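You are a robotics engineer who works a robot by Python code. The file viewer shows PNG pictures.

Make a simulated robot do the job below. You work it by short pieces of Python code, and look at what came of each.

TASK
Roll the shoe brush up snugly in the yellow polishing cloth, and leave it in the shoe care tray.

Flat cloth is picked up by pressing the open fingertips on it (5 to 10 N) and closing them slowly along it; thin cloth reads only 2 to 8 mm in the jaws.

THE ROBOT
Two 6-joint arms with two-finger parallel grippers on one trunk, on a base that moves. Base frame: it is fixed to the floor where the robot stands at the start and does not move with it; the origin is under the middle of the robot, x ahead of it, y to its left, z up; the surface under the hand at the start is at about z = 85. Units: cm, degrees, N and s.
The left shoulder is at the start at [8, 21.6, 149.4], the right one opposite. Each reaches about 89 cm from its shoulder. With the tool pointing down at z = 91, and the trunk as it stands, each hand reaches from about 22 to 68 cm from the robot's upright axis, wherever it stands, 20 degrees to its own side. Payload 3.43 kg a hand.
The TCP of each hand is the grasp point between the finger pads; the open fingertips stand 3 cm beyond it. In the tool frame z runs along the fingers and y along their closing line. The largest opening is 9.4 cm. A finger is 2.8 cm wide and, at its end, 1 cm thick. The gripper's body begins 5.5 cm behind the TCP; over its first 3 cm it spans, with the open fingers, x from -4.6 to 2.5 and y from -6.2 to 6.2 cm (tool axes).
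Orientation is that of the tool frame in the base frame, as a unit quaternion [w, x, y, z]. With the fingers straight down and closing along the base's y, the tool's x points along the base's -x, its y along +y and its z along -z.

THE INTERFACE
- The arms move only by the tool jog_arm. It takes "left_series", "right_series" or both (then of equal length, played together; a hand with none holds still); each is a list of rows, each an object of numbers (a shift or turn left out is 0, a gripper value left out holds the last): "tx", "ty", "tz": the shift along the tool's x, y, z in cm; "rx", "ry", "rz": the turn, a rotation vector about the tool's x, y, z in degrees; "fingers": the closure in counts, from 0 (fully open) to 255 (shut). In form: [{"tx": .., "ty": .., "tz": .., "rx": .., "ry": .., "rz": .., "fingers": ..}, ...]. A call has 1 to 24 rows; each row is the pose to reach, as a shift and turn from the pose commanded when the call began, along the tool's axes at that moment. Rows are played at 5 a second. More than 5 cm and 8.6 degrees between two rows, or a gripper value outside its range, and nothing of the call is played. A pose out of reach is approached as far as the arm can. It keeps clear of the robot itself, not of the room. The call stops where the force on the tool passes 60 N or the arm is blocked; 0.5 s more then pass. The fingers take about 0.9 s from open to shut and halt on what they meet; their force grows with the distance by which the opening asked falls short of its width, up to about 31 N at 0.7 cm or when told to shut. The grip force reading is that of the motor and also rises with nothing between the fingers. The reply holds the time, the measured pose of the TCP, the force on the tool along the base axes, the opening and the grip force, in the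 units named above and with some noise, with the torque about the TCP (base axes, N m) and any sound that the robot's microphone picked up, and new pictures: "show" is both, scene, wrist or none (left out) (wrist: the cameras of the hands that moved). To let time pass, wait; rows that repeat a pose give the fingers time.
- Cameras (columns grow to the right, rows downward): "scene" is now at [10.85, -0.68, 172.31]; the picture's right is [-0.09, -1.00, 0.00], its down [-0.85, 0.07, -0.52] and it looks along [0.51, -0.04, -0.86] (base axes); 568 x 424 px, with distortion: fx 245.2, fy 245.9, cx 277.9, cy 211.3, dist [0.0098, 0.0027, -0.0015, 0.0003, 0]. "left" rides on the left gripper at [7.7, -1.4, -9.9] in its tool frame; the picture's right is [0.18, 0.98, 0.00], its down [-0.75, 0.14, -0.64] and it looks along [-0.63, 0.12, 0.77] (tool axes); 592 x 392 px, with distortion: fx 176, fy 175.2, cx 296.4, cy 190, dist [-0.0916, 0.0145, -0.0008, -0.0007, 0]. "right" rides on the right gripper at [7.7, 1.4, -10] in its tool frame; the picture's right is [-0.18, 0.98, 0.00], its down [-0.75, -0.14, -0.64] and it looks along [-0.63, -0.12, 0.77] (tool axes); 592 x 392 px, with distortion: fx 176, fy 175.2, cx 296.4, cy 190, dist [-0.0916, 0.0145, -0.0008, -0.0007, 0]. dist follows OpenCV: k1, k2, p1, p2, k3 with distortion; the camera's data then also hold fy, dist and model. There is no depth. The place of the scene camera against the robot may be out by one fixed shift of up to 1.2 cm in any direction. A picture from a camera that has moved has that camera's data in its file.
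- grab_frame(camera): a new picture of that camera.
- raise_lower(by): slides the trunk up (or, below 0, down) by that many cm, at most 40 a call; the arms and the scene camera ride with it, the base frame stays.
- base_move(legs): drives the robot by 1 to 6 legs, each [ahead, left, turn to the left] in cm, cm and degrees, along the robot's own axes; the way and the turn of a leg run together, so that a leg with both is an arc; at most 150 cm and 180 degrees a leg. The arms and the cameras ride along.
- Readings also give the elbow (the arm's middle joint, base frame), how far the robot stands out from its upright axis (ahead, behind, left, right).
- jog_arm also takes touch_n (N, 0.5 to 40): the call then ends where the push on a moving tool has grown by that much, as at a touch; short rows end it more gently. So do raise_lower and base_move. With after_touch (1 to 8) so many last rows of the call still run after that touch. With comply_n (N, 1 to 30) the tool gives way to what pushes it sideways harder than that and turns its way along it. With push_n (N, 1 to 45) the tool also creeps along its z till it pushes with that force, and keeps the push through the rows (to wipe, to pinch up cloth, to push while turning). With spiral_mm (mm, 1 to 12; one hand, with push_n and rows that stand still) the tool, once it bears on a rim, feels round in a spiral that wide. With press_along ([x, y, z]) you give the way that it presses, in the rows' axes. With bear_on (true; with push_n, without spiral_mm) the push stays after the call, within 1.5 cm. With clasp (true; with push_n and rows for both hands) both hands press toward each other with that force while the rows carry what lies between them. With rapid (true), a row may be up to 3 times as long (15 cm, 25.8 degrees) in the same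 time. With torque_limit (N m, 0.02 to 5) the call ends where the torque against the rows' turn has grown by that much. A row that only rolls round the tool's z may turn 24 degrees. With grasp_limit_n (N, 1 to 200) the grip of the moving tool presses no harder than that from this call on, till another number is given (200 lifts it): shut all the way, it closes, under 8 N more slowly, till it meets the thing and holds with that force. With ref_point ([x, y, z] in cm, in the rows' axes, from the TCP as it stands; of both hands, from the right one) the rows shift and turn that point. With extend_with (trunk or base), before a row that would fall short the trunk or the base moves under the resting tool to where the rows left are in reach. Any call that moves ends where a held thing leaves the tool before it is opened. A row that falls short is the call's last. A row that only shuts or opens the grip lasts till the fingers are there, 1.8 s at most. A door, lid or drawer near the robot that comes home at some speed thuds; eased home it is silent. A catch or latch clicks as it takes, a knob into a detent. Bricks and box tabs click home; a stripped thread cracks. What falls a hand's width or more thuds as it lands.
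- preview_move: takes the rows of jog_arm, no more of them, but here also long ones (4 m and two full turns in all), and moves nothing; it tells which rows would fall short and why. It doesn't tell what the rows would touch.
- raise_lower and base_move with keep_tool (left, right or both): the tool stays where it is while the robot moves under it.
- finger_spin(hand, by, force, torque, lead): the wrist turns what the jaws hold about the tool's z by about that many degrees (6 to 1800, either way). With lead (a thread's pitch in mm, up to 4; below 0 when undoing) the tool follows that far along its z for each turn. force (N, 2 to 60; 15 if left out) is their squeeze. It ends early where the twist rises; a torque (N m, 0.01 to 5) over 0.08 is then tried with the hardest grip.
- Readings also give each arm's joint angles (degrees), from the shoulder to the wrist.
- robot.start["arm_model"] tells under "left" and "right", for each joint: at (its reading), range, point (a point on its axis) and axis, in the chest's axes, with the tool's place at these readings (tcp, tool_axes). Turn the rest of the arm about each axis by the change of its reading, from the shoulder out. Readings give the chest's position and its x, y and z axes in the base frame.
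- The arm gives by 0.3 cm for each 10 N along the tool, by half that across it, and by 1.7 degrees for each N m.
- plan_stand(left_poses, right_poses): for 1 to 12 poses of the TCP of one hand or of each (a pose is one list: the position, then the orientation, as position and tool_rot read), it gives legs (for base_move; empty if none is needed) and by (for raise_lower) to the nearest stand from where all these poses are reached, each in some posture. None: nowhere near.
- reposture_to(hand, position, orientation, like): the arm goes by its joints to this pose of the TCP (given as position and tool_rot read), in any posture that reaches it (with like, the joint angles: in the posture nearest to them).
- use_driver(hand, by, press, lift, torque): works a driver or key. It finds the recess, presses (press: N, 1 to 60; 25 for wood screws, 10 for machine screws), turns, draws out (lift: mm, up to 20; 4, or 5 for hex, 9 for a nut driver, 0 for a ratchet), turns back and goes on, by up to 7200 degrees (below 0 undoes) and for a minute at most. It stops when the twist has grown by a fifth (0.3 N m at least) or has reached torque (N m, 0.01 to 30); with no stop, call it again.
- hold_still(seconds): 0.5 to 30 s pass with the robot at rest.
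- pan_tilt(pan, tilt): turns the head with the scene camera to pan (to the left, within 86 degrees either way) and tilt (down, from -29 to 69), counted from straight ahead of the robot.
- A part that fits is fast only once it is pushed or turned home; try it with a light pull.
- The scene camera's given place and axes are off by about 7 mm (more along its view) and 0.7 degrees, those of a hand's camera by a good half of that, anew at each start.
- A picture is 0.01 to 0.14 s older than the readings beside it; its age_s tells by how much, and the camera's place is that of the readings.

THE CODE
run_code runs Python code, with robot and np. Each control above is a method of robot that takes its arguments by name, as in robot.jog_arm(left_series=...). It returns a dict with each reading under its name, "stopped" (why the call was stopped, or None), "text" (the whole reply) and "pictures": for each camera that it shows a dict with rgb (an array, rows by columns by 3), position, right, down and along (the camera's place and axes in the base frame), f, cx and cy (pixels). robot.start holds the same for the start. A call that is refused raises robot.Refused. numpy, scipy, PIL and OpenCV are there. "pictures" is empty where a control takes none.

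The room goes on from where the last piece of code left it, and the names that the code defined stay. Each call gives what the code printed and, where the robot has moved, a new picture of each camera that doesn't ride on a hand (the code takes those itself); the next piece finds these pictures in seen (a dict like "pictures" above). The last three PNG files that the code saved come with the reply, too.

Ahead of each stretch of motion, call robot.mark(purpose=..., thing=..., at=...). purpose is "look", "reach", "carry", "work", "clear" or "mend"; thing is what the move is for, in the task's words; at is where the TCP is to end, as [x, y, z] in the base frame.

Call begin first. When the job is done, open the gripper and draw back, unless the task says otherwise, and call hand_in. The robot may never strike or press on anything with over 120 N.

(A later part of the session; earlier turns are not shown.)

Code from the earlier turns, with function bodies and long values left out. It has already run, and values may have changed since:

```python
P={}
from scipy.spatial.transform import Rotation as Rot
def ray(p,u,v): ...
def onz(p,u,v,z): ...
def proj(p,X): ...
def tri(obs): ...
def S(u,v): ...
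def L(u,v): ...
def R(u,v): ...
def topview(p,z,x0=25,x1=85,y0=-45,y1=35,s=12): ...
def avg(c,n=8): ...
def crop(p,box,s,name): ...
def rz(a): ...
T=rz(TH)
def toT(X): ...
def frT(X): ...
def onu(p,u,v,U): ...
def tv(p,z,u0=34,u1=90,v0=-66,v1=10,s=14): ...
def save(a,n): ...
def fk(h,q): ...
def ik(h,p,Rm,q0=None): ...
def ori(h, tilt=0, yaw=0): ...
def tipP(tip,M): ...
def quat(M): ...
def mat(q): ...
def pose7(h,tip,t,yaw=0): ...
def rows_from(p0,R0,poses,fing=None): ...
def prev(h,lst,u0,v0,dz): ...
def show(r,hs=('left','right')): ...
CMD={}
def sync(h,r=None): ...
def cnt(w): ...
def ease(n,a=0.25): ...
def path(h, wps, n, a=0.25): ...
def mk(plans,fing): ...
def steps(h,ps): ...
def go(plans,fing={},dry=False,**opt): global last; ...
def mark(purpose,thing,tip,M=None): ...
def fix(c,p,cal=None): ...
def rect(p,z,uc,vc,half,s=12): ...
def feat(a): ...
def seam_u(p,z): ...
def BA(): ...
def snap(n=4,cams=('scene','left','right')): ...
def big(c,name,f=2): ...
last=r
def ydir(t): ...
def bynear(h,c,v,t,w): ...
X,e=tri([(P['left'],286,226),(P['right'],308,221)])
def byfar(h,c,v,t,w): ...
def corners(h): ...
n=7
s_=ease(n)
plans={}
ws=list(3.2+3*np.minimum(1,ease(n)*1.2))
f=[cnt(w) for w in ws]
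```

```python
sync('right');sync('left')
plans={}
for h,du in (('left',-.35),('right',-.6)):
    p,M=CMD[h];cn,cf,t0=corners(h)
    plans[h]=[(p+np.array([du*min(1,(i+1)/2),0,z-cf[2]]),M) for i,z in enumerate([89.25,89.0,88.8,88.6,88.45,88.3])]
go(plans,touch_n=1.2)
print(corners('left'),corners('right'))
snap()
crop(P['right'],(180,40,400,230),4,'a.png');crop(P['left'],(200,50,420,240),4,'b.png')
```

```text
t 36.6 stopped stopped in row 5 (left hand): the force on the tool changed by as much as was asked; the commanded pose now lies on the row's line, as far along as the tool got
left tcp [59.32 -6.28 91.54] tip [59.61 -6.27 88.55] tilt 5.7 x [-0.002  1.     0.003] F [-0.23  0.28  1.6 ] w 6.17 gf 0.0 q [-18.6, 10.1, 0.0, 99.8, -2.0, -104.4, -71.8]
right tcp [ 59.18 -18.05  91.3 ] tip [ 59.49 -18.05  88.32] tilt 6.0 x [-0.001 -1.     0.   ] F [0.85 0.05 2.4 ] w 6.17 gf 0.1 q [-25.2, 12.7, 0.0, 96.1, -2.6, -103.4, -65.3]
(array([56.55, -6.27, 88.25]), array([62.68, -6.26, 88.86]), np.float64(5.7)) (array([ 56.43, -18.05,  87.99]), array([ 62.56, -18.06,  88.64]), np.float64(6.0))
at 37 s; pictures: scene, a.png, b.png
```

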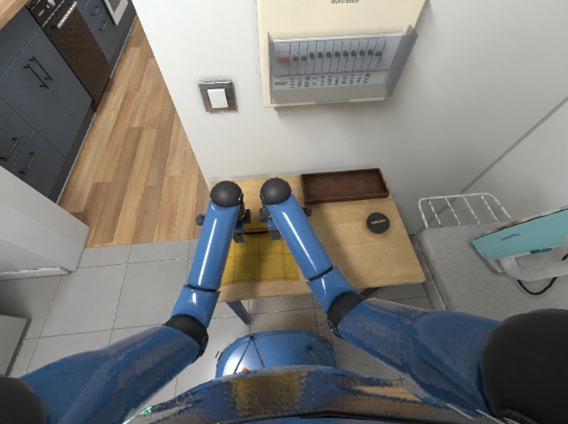

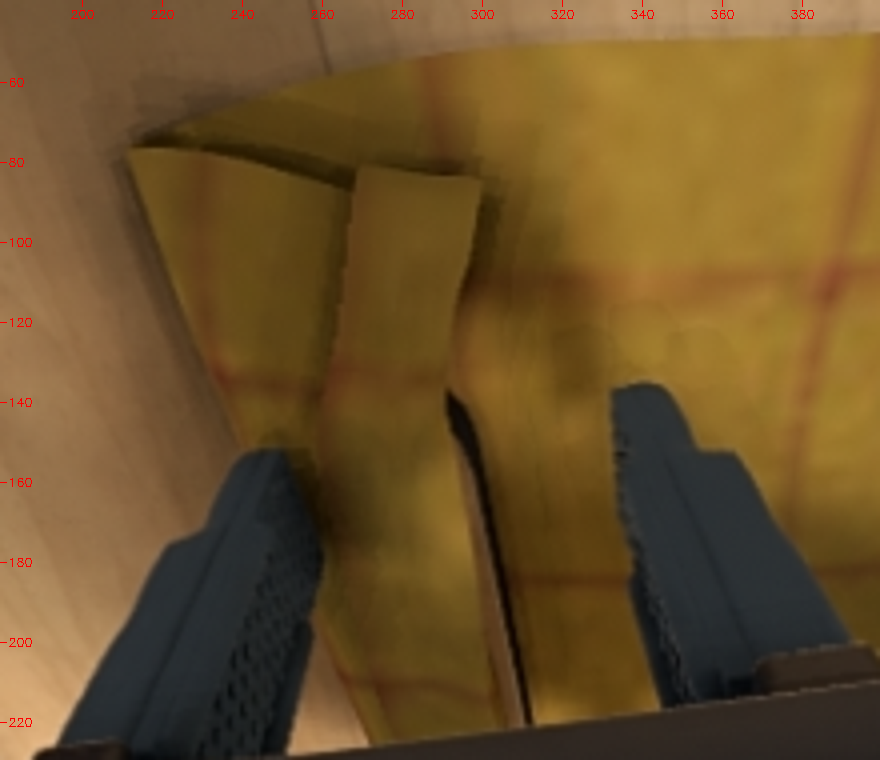

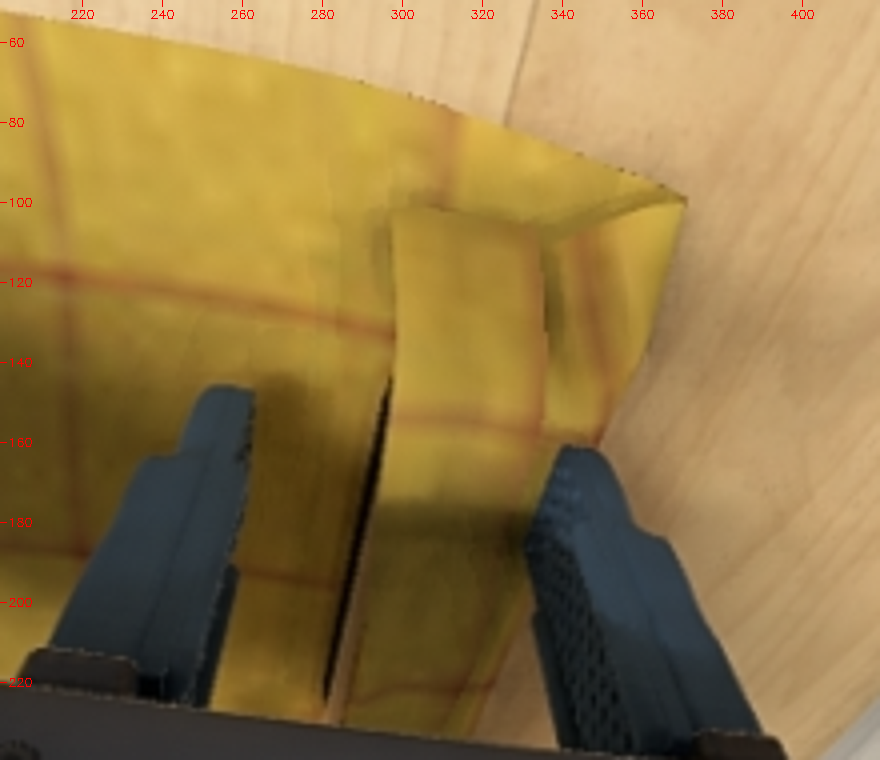

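```python
sync('right');sync('left')
mark('work','yellow polishing cloth',(56.3,-18.1,88.4),ori('right',6))
plans={}
for h,dz in (('left',.03),('right',.09)):
    p,M=CMD[h]
    plans[h]=[(p+np.array([-3.3*k,0,dz]),M) for k in ease(8)]
go(plans)
print(corners('left'),corners('right'))
snap()
crop(P['right'],(180,40,400,230),4,'a.png');crop(P['left'],(200,50,420,240),4,'b.png');crop(P['scene'],(200,195,320,290),8,'c.png')
```

```text
t 38.5 stopped None
left tcp [56.02 -6.36 91.27] tip [56.32 -6.35 88.28] tilt 5.7 x [-0.002  1.     0.003] F [0.78 0.8  0.1 ] w 6.17 gf 0.0 q [-20.3, 5.5, 0.0, 105.6, -2.2, -105.8, -70.3]
right tcp [ 55.68 -18.17  91.45] tip [ 55.99 -18.17  88.47] tilt 5.8 x [-0.001 -1.    -0.   ] F [0.25 0.45 0.1 ] w 6.13 gf 0.1 q [-27.2, 8.1, 0.0, 102.3, -2.8, -105.1, -63.5]
(array([53.25, -6.35, 87.98]), array([59.39, -6.35, 88.59]), np.float64(5.7)) (array([ 52.94, -18.16,  88.15]), array([ 59.04, -18.17,  88.78]), np.float64(5.8))
at 39 s; pictures: scene, a.png, b.png, c.png
```

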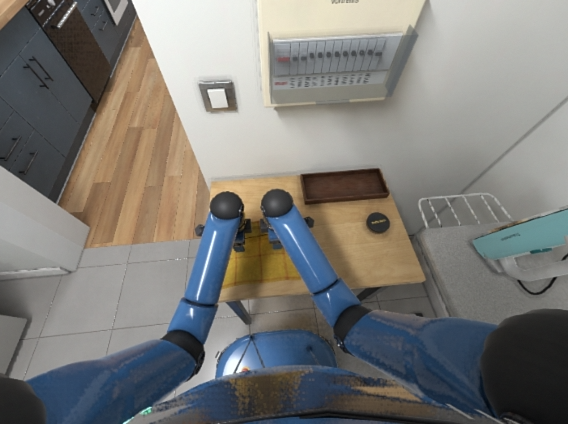

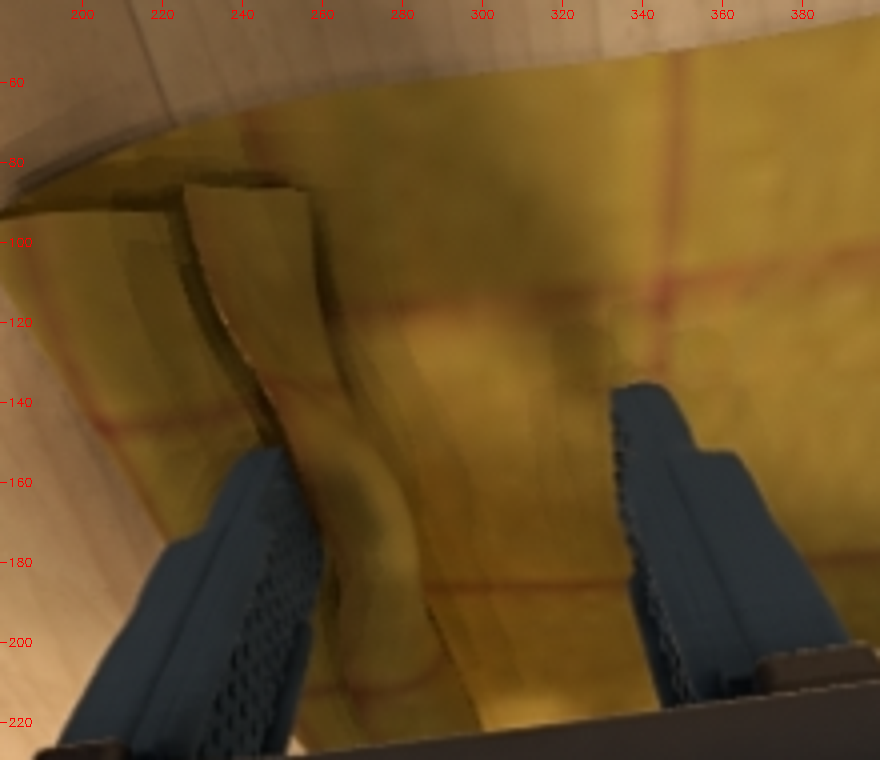

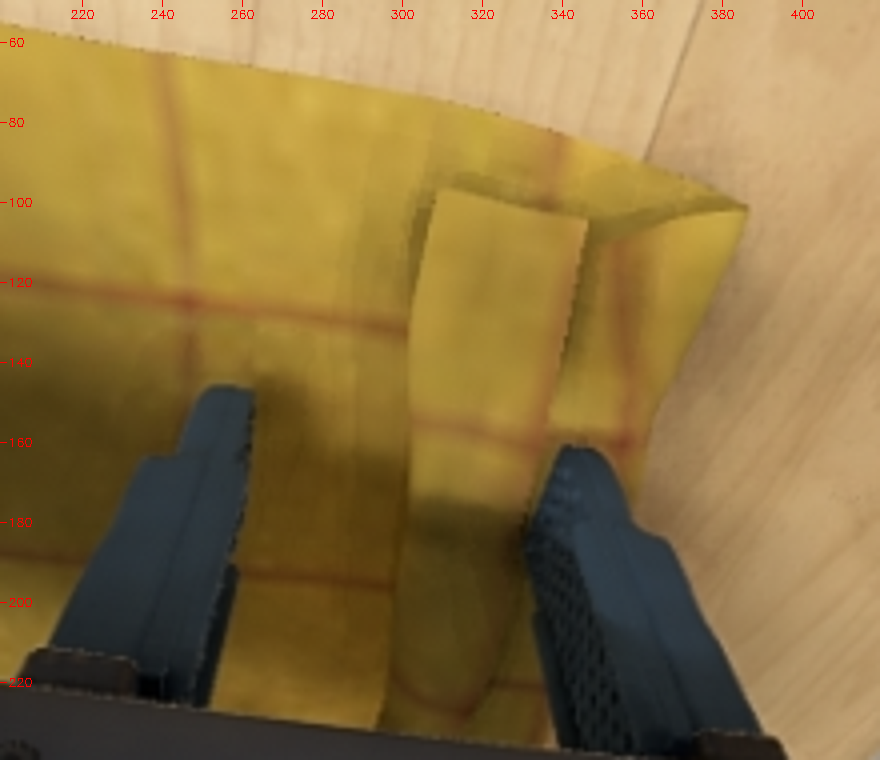

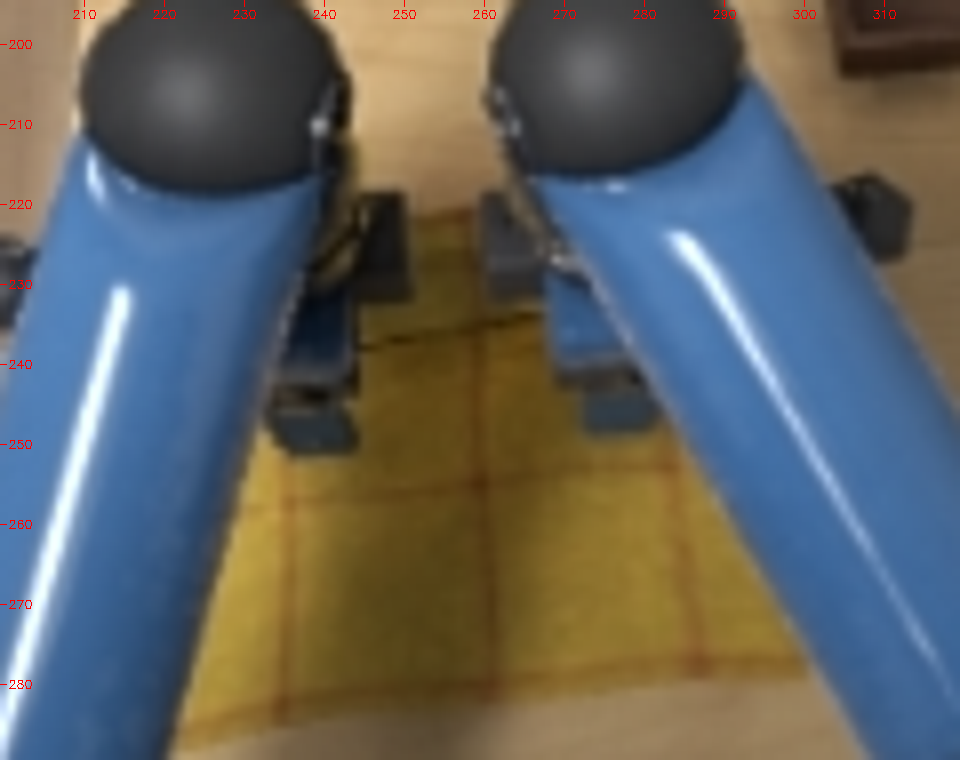

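```python
save(np.vstack([np.hstack([tv(P[c],z,50,68,-27,3,20) for c in ('scene','left','right')]) for z in (85.2,87,88.7)]),'c.png')
big('left','a.png');big('right','b.png')
```

```text
at 39 s; pictures: c.png, a.png, b.png
```

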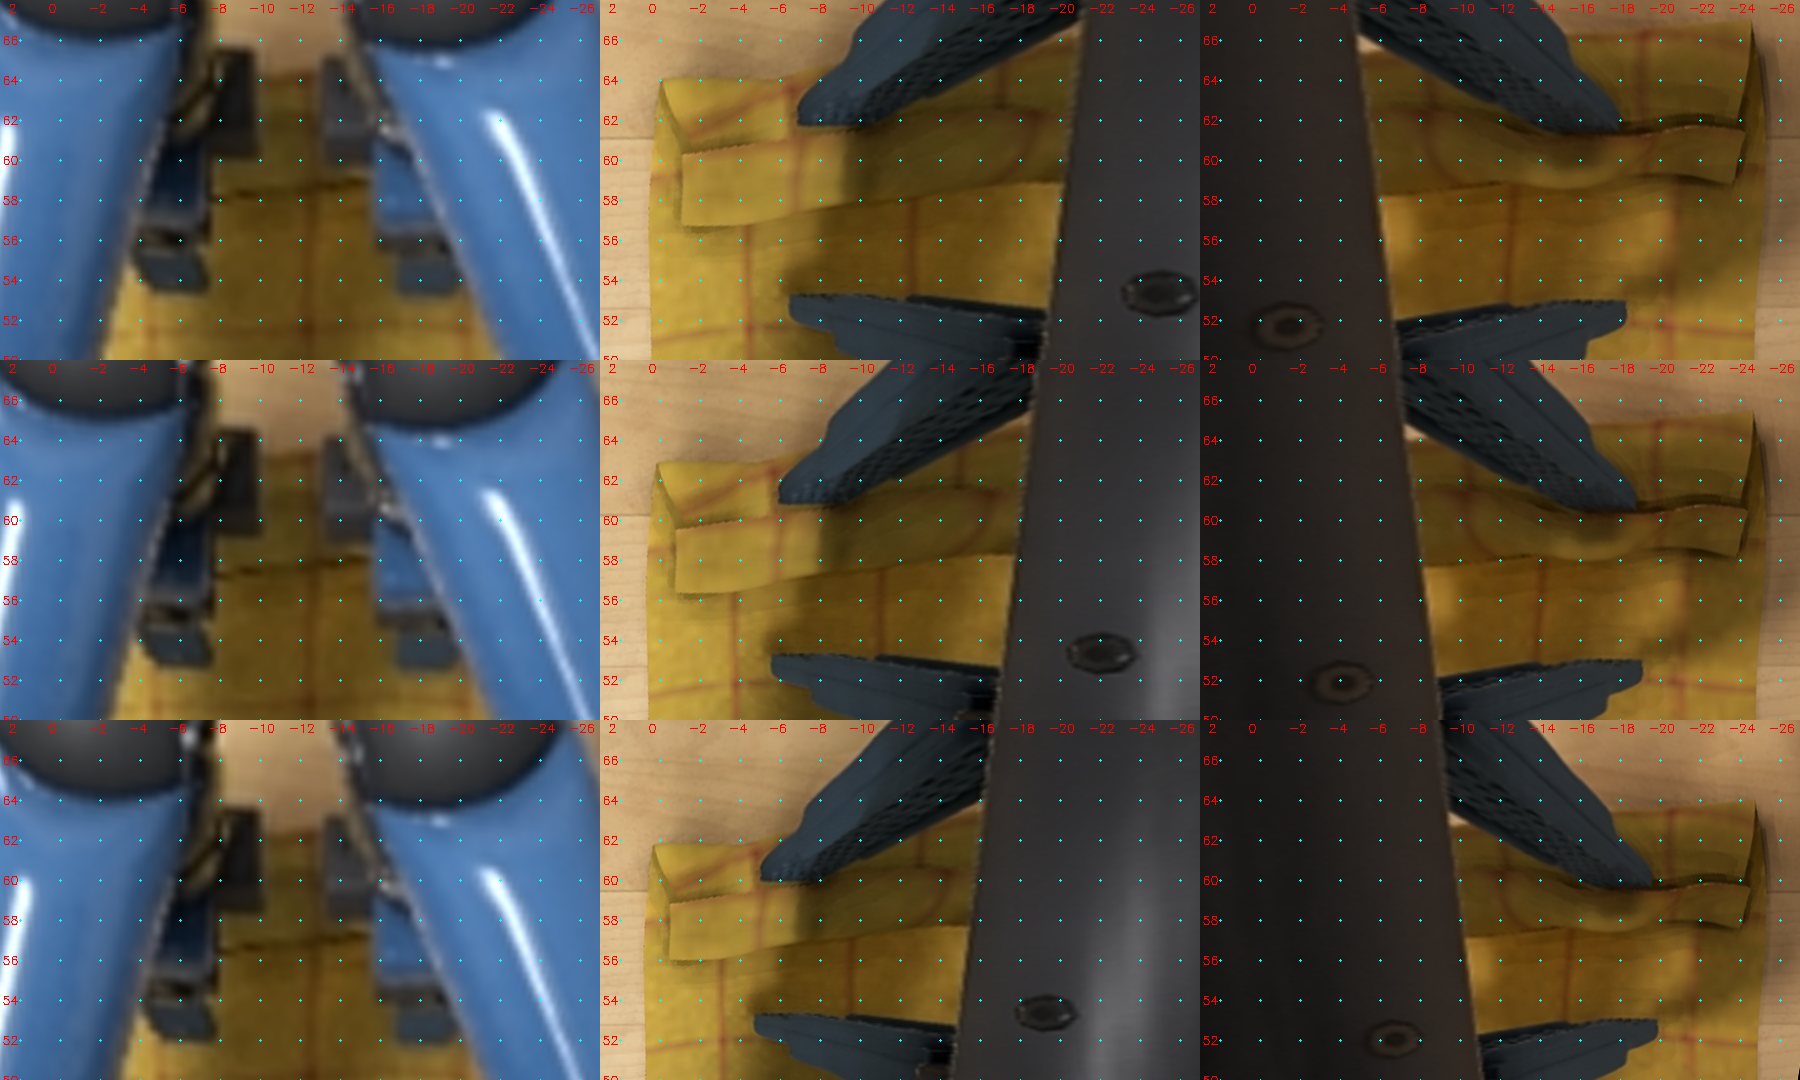

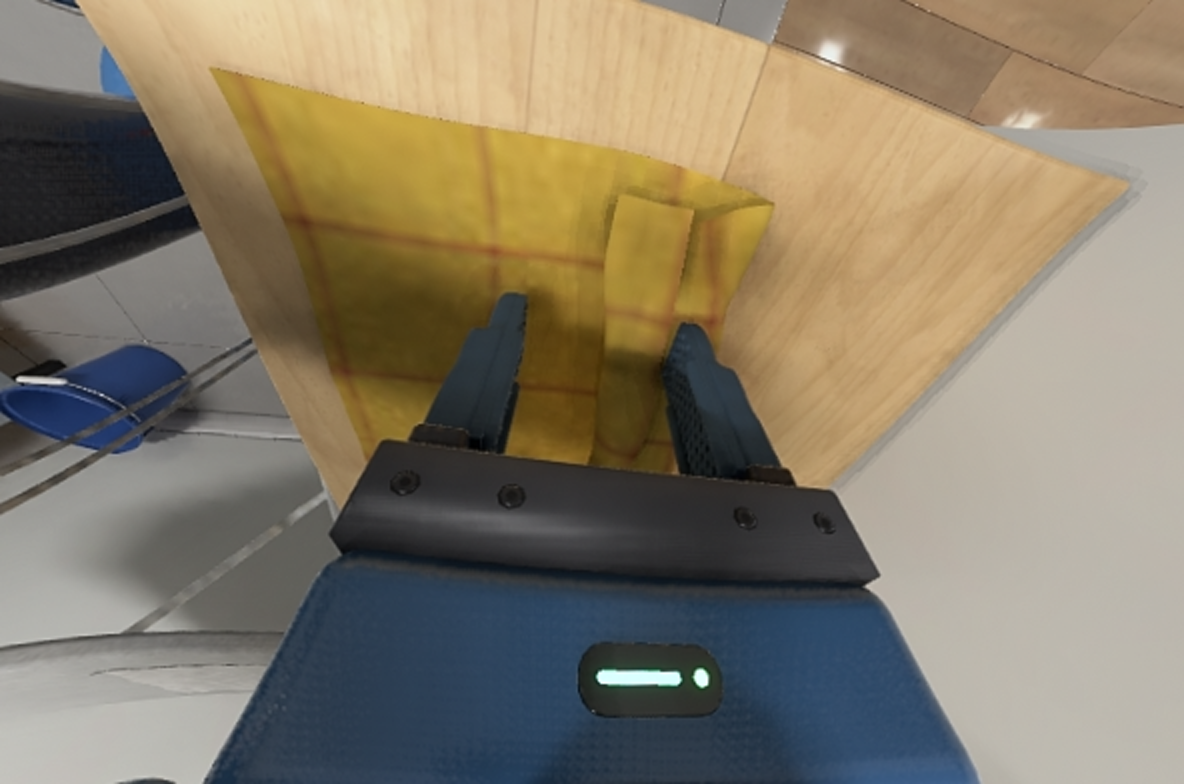

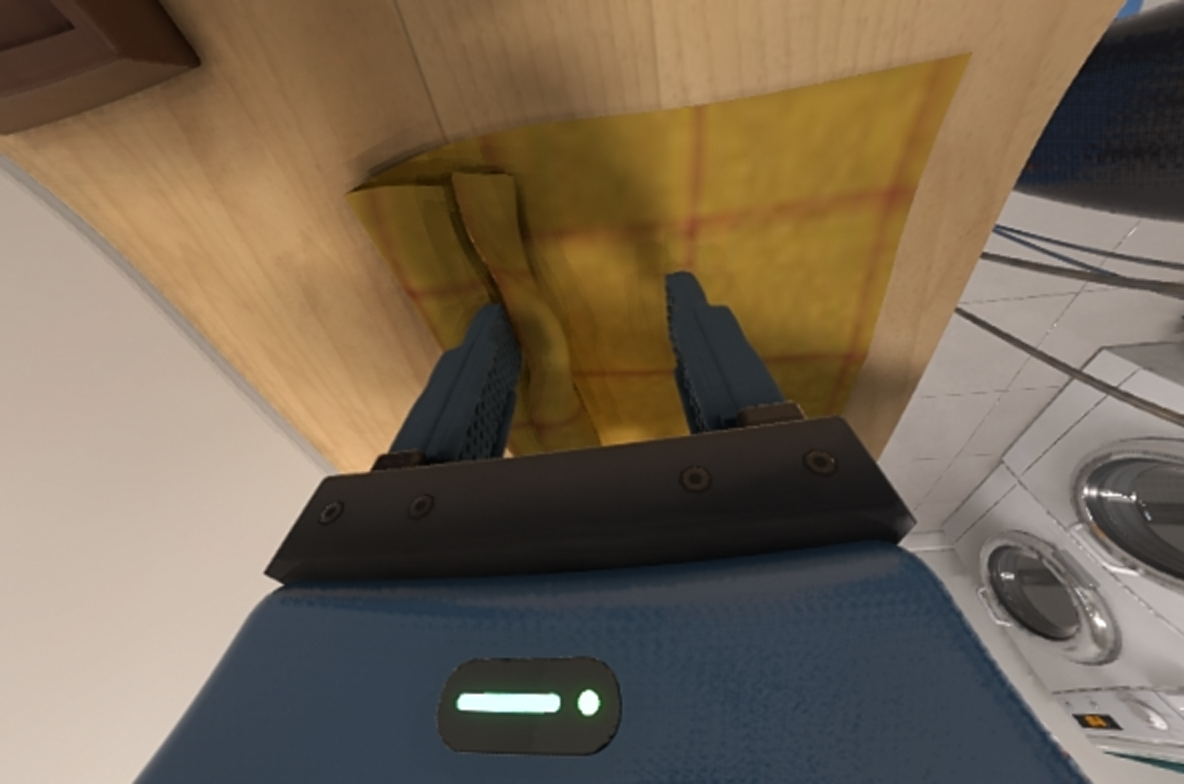

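```python
sync('right');sync('left')
plans={}
for h,du,dz in (('left',-3.5,.15),('right',-2.3,-.03)):
    p,M=CMD[h];tip=p+3*M[:,2]
    plans[h]=path(h,[(tip+[-.4,0,dz],M),(tip+[du+.5,0,dz],M),(tip+[du,0,dz-.4],M),(tip+[du-.3,0,-1.3],M)],9)
go(plans)
print(corners('left'),corners('right'))
snap()
crop(P['right'],(150,40,400,230),4,'a.png');crop(P['left'],(200,50,450,240),4,'b.png')
save(np.vstack([np.hstack([tv(P[c],z,50,68,-27,3,20) for c in ('scene','left','right')]) for z in (85.2,88.7)]),'c.png')
```

```text
t 40.7 stopped None
left tcp [52.23 -6.18 90.04] tip [52.52 -6.17 87.05] tilt 5.6 x [-0.003  1.     0.002] F [-0.19 -0.26 -0.4 ] w 6.15 gf 0.0 q [-22.3, -0.5, 0.0, 110.2, -2.3, -104.5, -68.2]
right tcp [ 53.34 -18.14  90.07] tip [ 53.65 -18.14  87.09] tilt 5.8 x [-0.004 -1.    -0.   ] F [ 0.6  -0.09 -0.9 ] w 6.13 gf 0.1 q [-29.1, 4.3, 0.0, 104.7, -2.9, -103.8, -61.6]
(array([49.46, -6.18, 86.75]), array([55.58, -6.17, 87.35]), np.float64(5.6)) (array([ 50.6 , -18.13,  86.77]), array([ 56.7 , -18.15,  87.4 ]), np.float64(5.8))
at 41 s; pictures: scene, a.png, b.png, c.png
```

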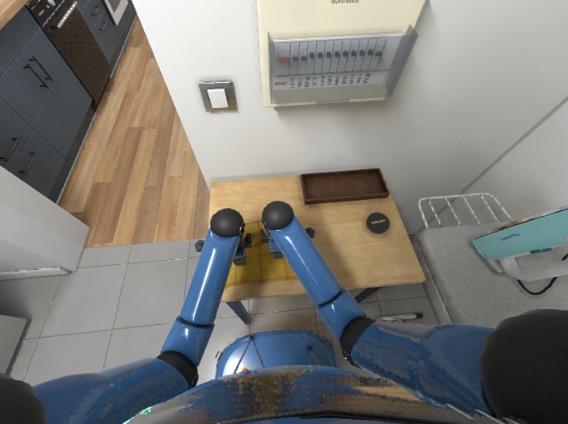

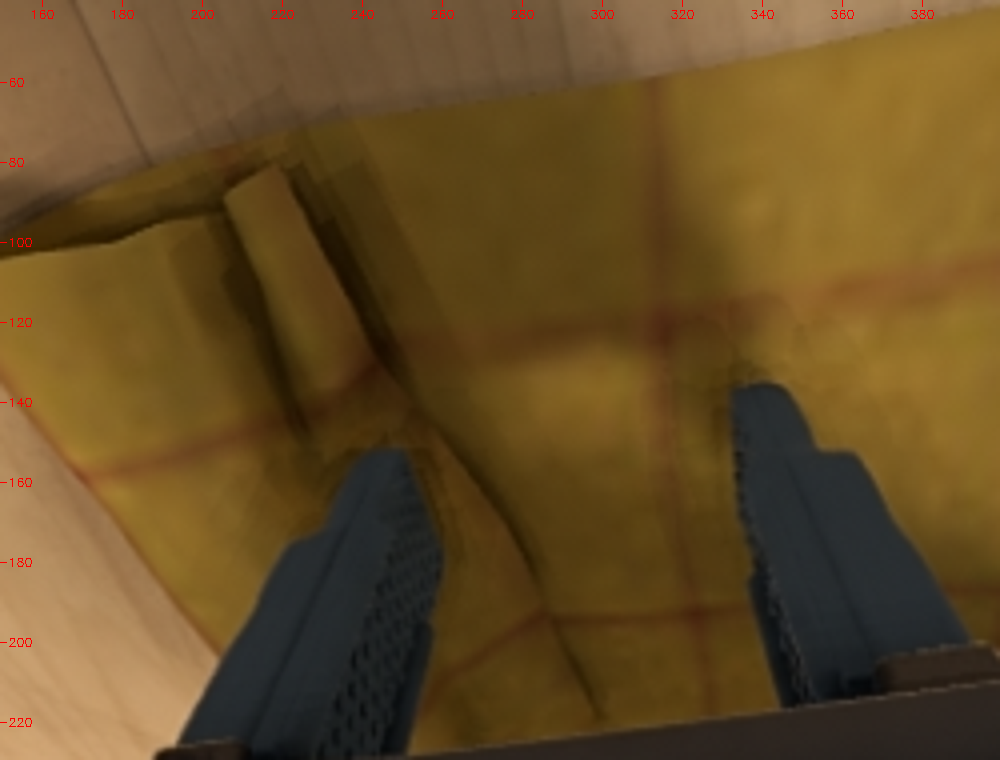

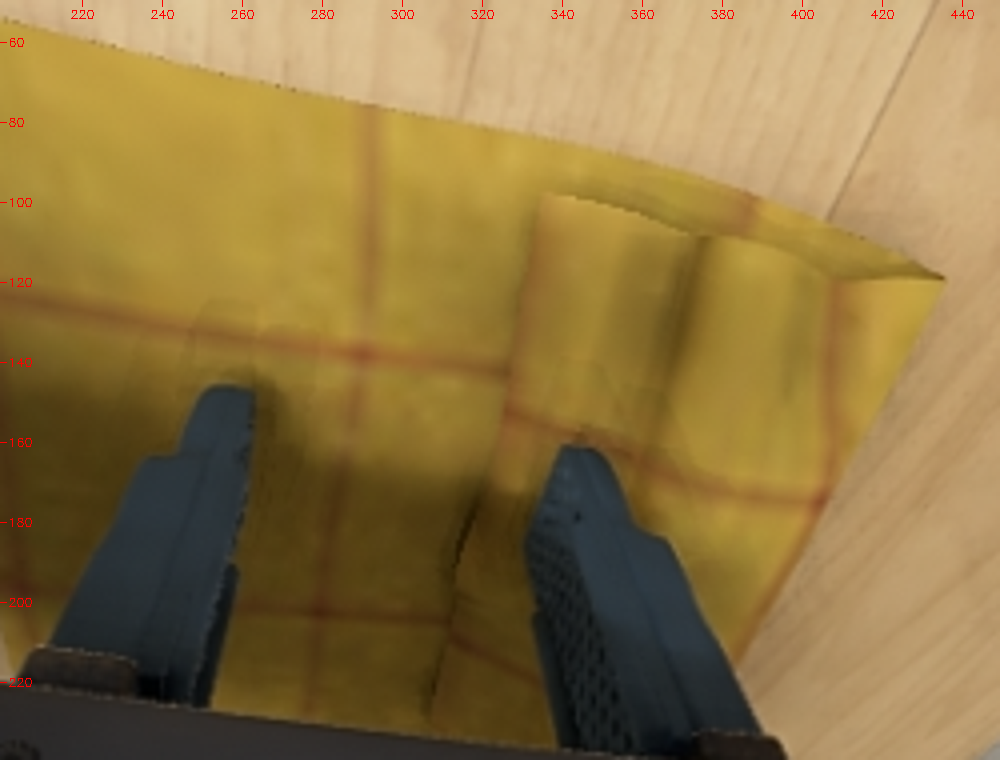

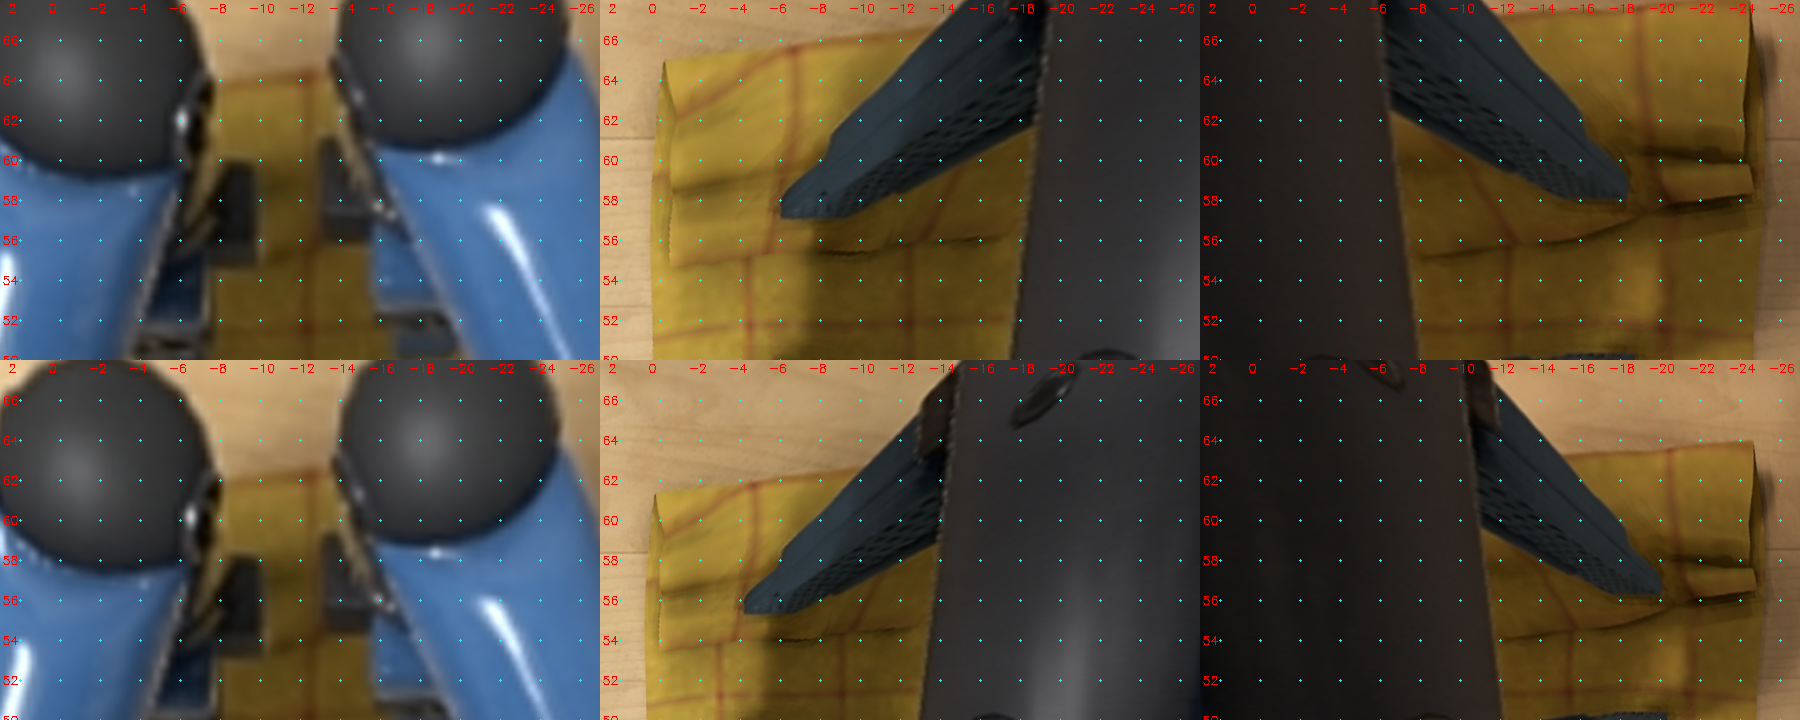

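```python
sync('right');sync('left')
Mpark=Rot.from_euler('x',-20,degrees=True).as_matrix()@ori('left',10)
print(Mpark.round(2))
mark('reach','shoe brush in the yellow polishing cloth',(60.4,-12.2,87.3))
n=14
tl=CMD['left'][0]+3*CMD['left'][1][:,2];tr=CMD['right'][0]+3*CMD['right'][1][:,2]
pl=path('left',[(tl+[-.2,.6,2.4],ori('left',8)),((57,4.5,91.5),Mpark)],10);pl=pl+[pl[-1]]*(n-10)
pr=path('right',[(tr+[-.1,0,2.3],ori('right',6)),((57,-15.5,90.1),ori('right',4,3)),((60.1,-12.6,89.5),ori('right',1,6.5)),((60.4,-12.2,87.3),ori('right',0,7))],n)
print(steps('left',pl),steps('right',pr))
go({'left':pl,'right':pr},{'right':[cnt(6.2)]*3+[cnt(6.6)]+[cnt(7.0)]*(n-4),'left':[cnt(6.2)]*3+list(np.linspace(cnt(6.8),0,5))+[0]*(n-8)})
snap()
big('left','a.png');big('right','b.png')
save(np.vstack([np.hstack([tv(P[c],z,50,68,-27,3,20) for c in ('scene','left','right')]) for z in (85.2,88.7)]),'c.png')
```

```text
[[ 0.    0.98  0.17]
 [ 0.94  0.06 -0.34]
 [-0.34  0.16 -0.93]]
(np.float64(2.36), np.float64(2.99)) (np.float64(1.51), np.float64(1.24))
t 43.9 stopped None
left tcp [56.33  5.29 94.31] tip [56.85  4.28 91.53] tilt 10.7 x [ 0.    0.94 -0.34] F [-0.05  0.85  1.1 ] w 9.37 gf 0.0 q [9.0, 1.4, 0.0, 113.3, 22.0, -105.9, -89.5]
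right tcp [ 60.32 -12.1   90.4 ] tip [ 60.32 -12.1   87.4 ] tilt -0.1 x [ 0.115 -0.993 -0.002] F [ 0.76 -0.24 -0.9 ] w 7.05 gf 0.0 q [-29.8, 21.6, 0.0, 81.8, 0.2, -103.4, -66.8]
at 44 s; pictures: scene, a.png, b.png, c.png
```

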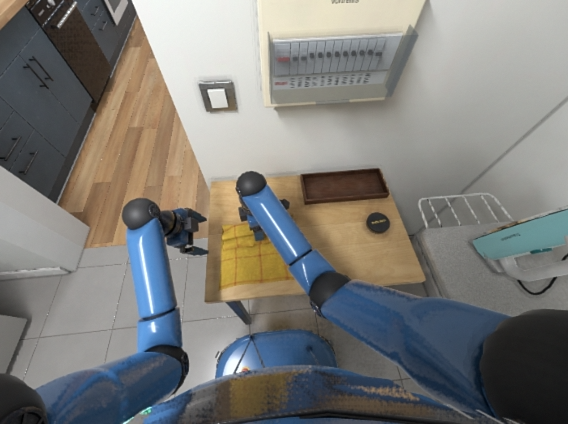

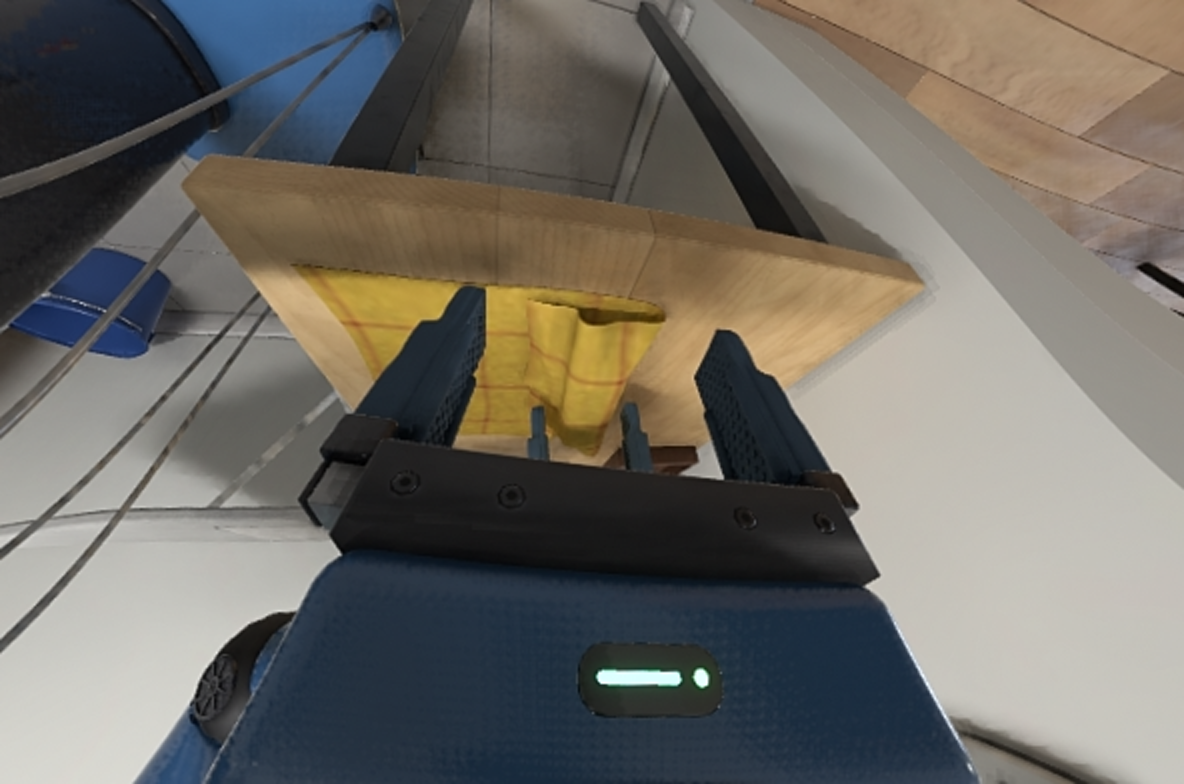

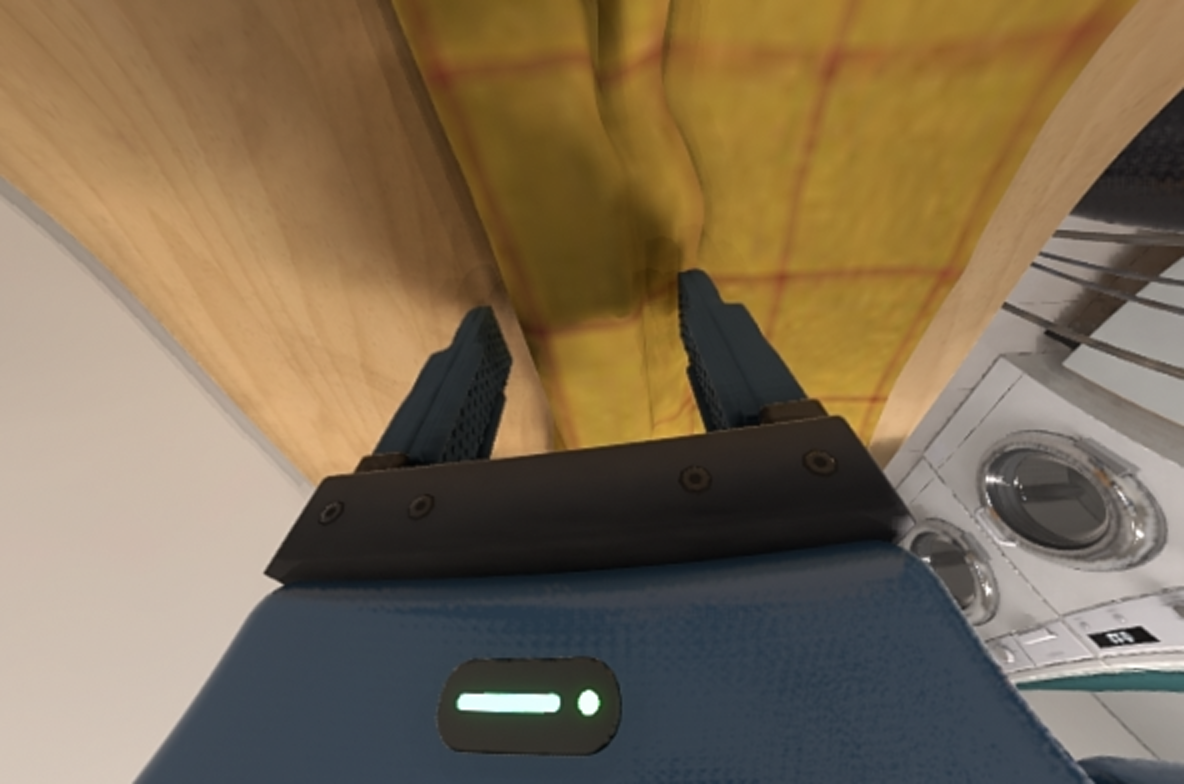

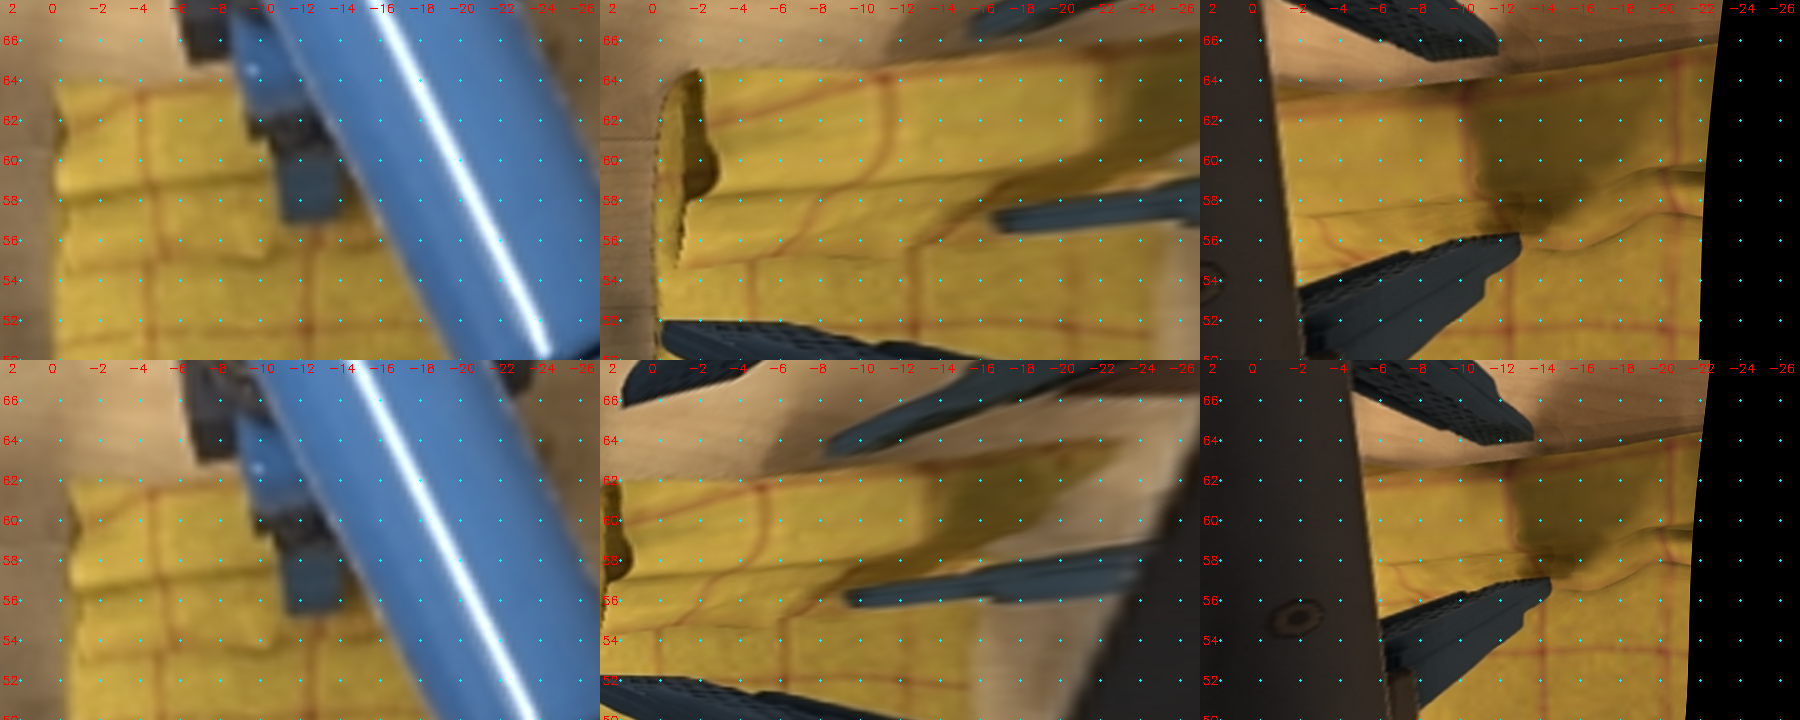

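```python
sync('right')
p,M=CMD['right']
ps=[(p+np.array([.1,0,-.1]),M)]*3
go({'right':ps},{'right':[cnt(6.2),cnt(5.4),255]},grasp_limit_n=14)
ZS=85.0
def pivot_plan(th1,shift,inset,yaw0,yaw1,n,lift=.12,v1=-12.2,zs=ZS,dz_end=0):
    h='right';p,M=CMD[h];tip=p+3*M[:,2];w=last[h+'_gripper_width']
    t0=np.degrees(np.arctan2(M[0,2],-M[2,2]))
    yd=lambda t,y: rz(y)@ydir(t); up=lambda t,y: rz(y)@ydir(t+90)
    a=w/2-inset;h0=(tip[2]-zs-a*yd(t0,yaw0)[2])/up(t0,yaw0)[2]
    Q=tip-a*yd(t0,yaw0)-h0*up(t0,yaw0);out=[]
    for k in ease(n):
        t=t0+(th1-t0)*k;y=yaw0+(yaw1-yaw0)*min(1,1.4*k)
        q=Q+np.array([shift*k,(v1-Q[1])*k,lift*min(1,5*k)+dz_end*k**2]);tp=q+a*yd(t,y)+h0*up(t,y);Mk=ori(h,t,y)
        out.append((tp-3*Mk[:,2],Mk))
    print('pivot',Q.round(2),'->',q.round(2),'h0',round(h0,2),'near inner corner end',(tp-yd(t,y)*w/2).round(2),'outer z',round((tp-yd(t,y)*(w/2+1))[2],2))
    return out
sync('right')
ps=pivot_plan(59,4.0,.25,6.6,0,11)
go({'right':ps},dry=True)
snap()
crop(P['left'],(220,130,360,240),7,'a.png');big('right','b.png')
```

```text
t 46.0 stopped None
right tcp [ 60.52 -12.17  90.21] tip [ 60.52 -12.17  87.21] tilt -0.1 x [ 0.115 -0.993 -0.002] F [-0.24  0.91  1.7 ] w 4.57 gf 12.2 q [-29.7, 21.7, 0.0, 81.2, 0.2, -103.0, -66.9]
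pivot [ 58.49 -12.4   85.  ] -> [ 62.49 -12.2   85.12] h0 2.21 near inner corner end [ 60.47 -12.2   86.05] outer z 85.19
every row is in reach {'right': (np.float64(0.32), np.float64(6.63))}
at 46 s; pictures: scene, a.png, b.png
```

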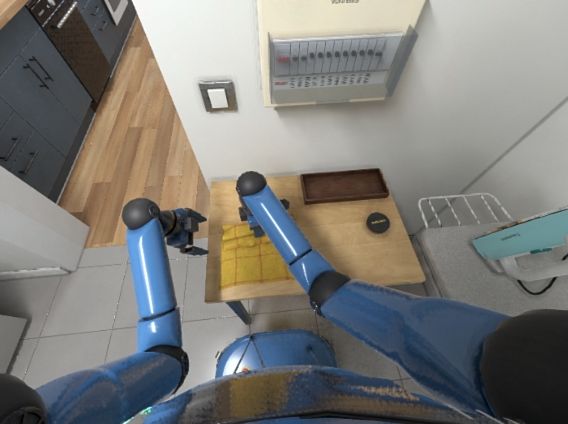

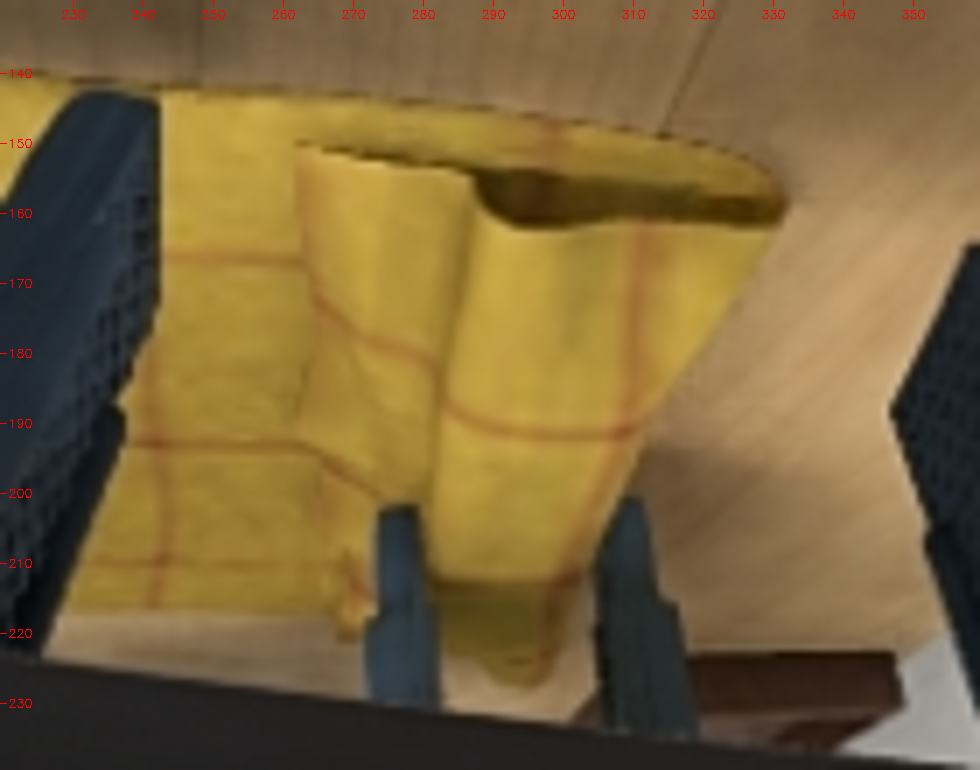

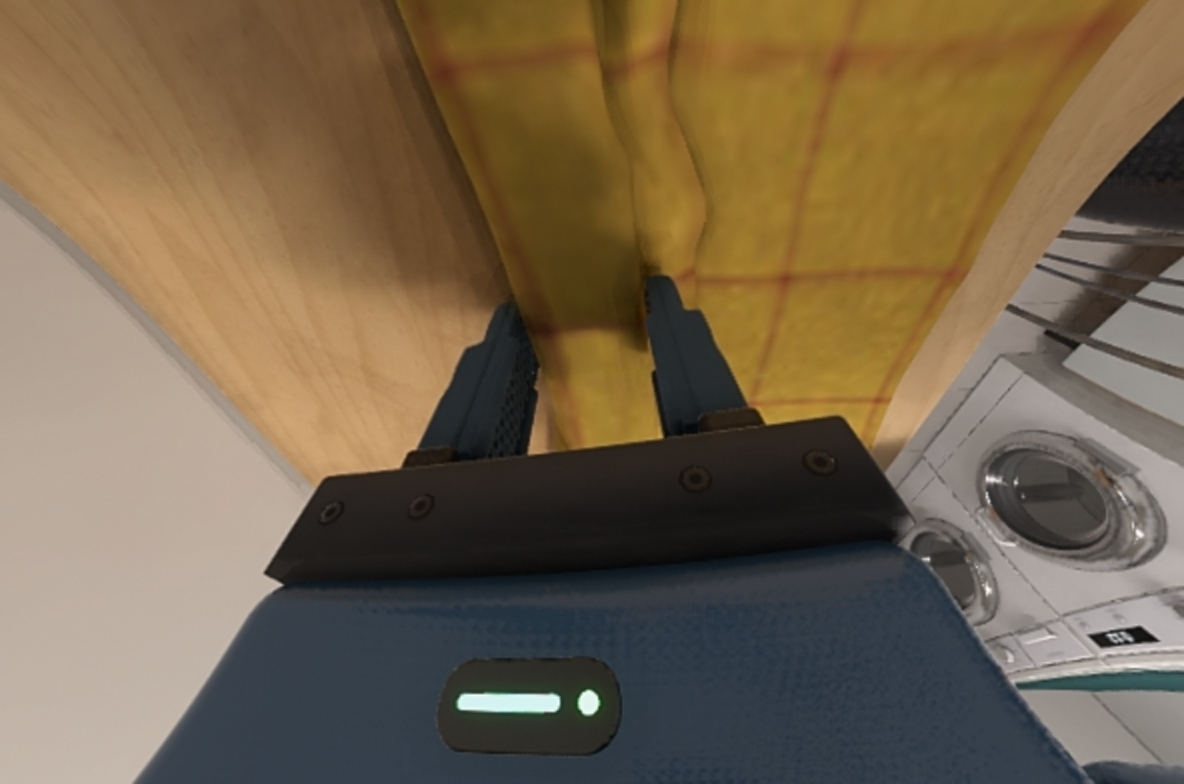

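```python
mark('work','shoe brush in the yellow polishing cloth',ps[-1][0]+3*ps[-1][1][:,2],ps[-1][1])
go({'right':ps})
print(corners('right'))
snap()
crop(P['left'],(220,130,360,240),7,'a.png');big('right','b.png');crop(P['scene'],(200,190,320,290),8,'c.png')
```

```text
t 48.6 stopped None
right tcp [ 58.77 -12.19  89.72] tip [ 61.35 -12.16  88.2 ] tilt 59.5 x [ 0.009 -1.     0.002] F [ 0.17 -0.79  2.7 ] w 4.66 gf 15.4 q [-46.4, -3.5, 0.0, 94.7, -50.0, -54.1, -27.3]
(array([ 60.17, -12.18,  86.19]), array([ 62.53, -12.15,  90.2 ]), np.float64(59.5))
at 49 s; pictures: scene, a.png, b.png, c.png
```

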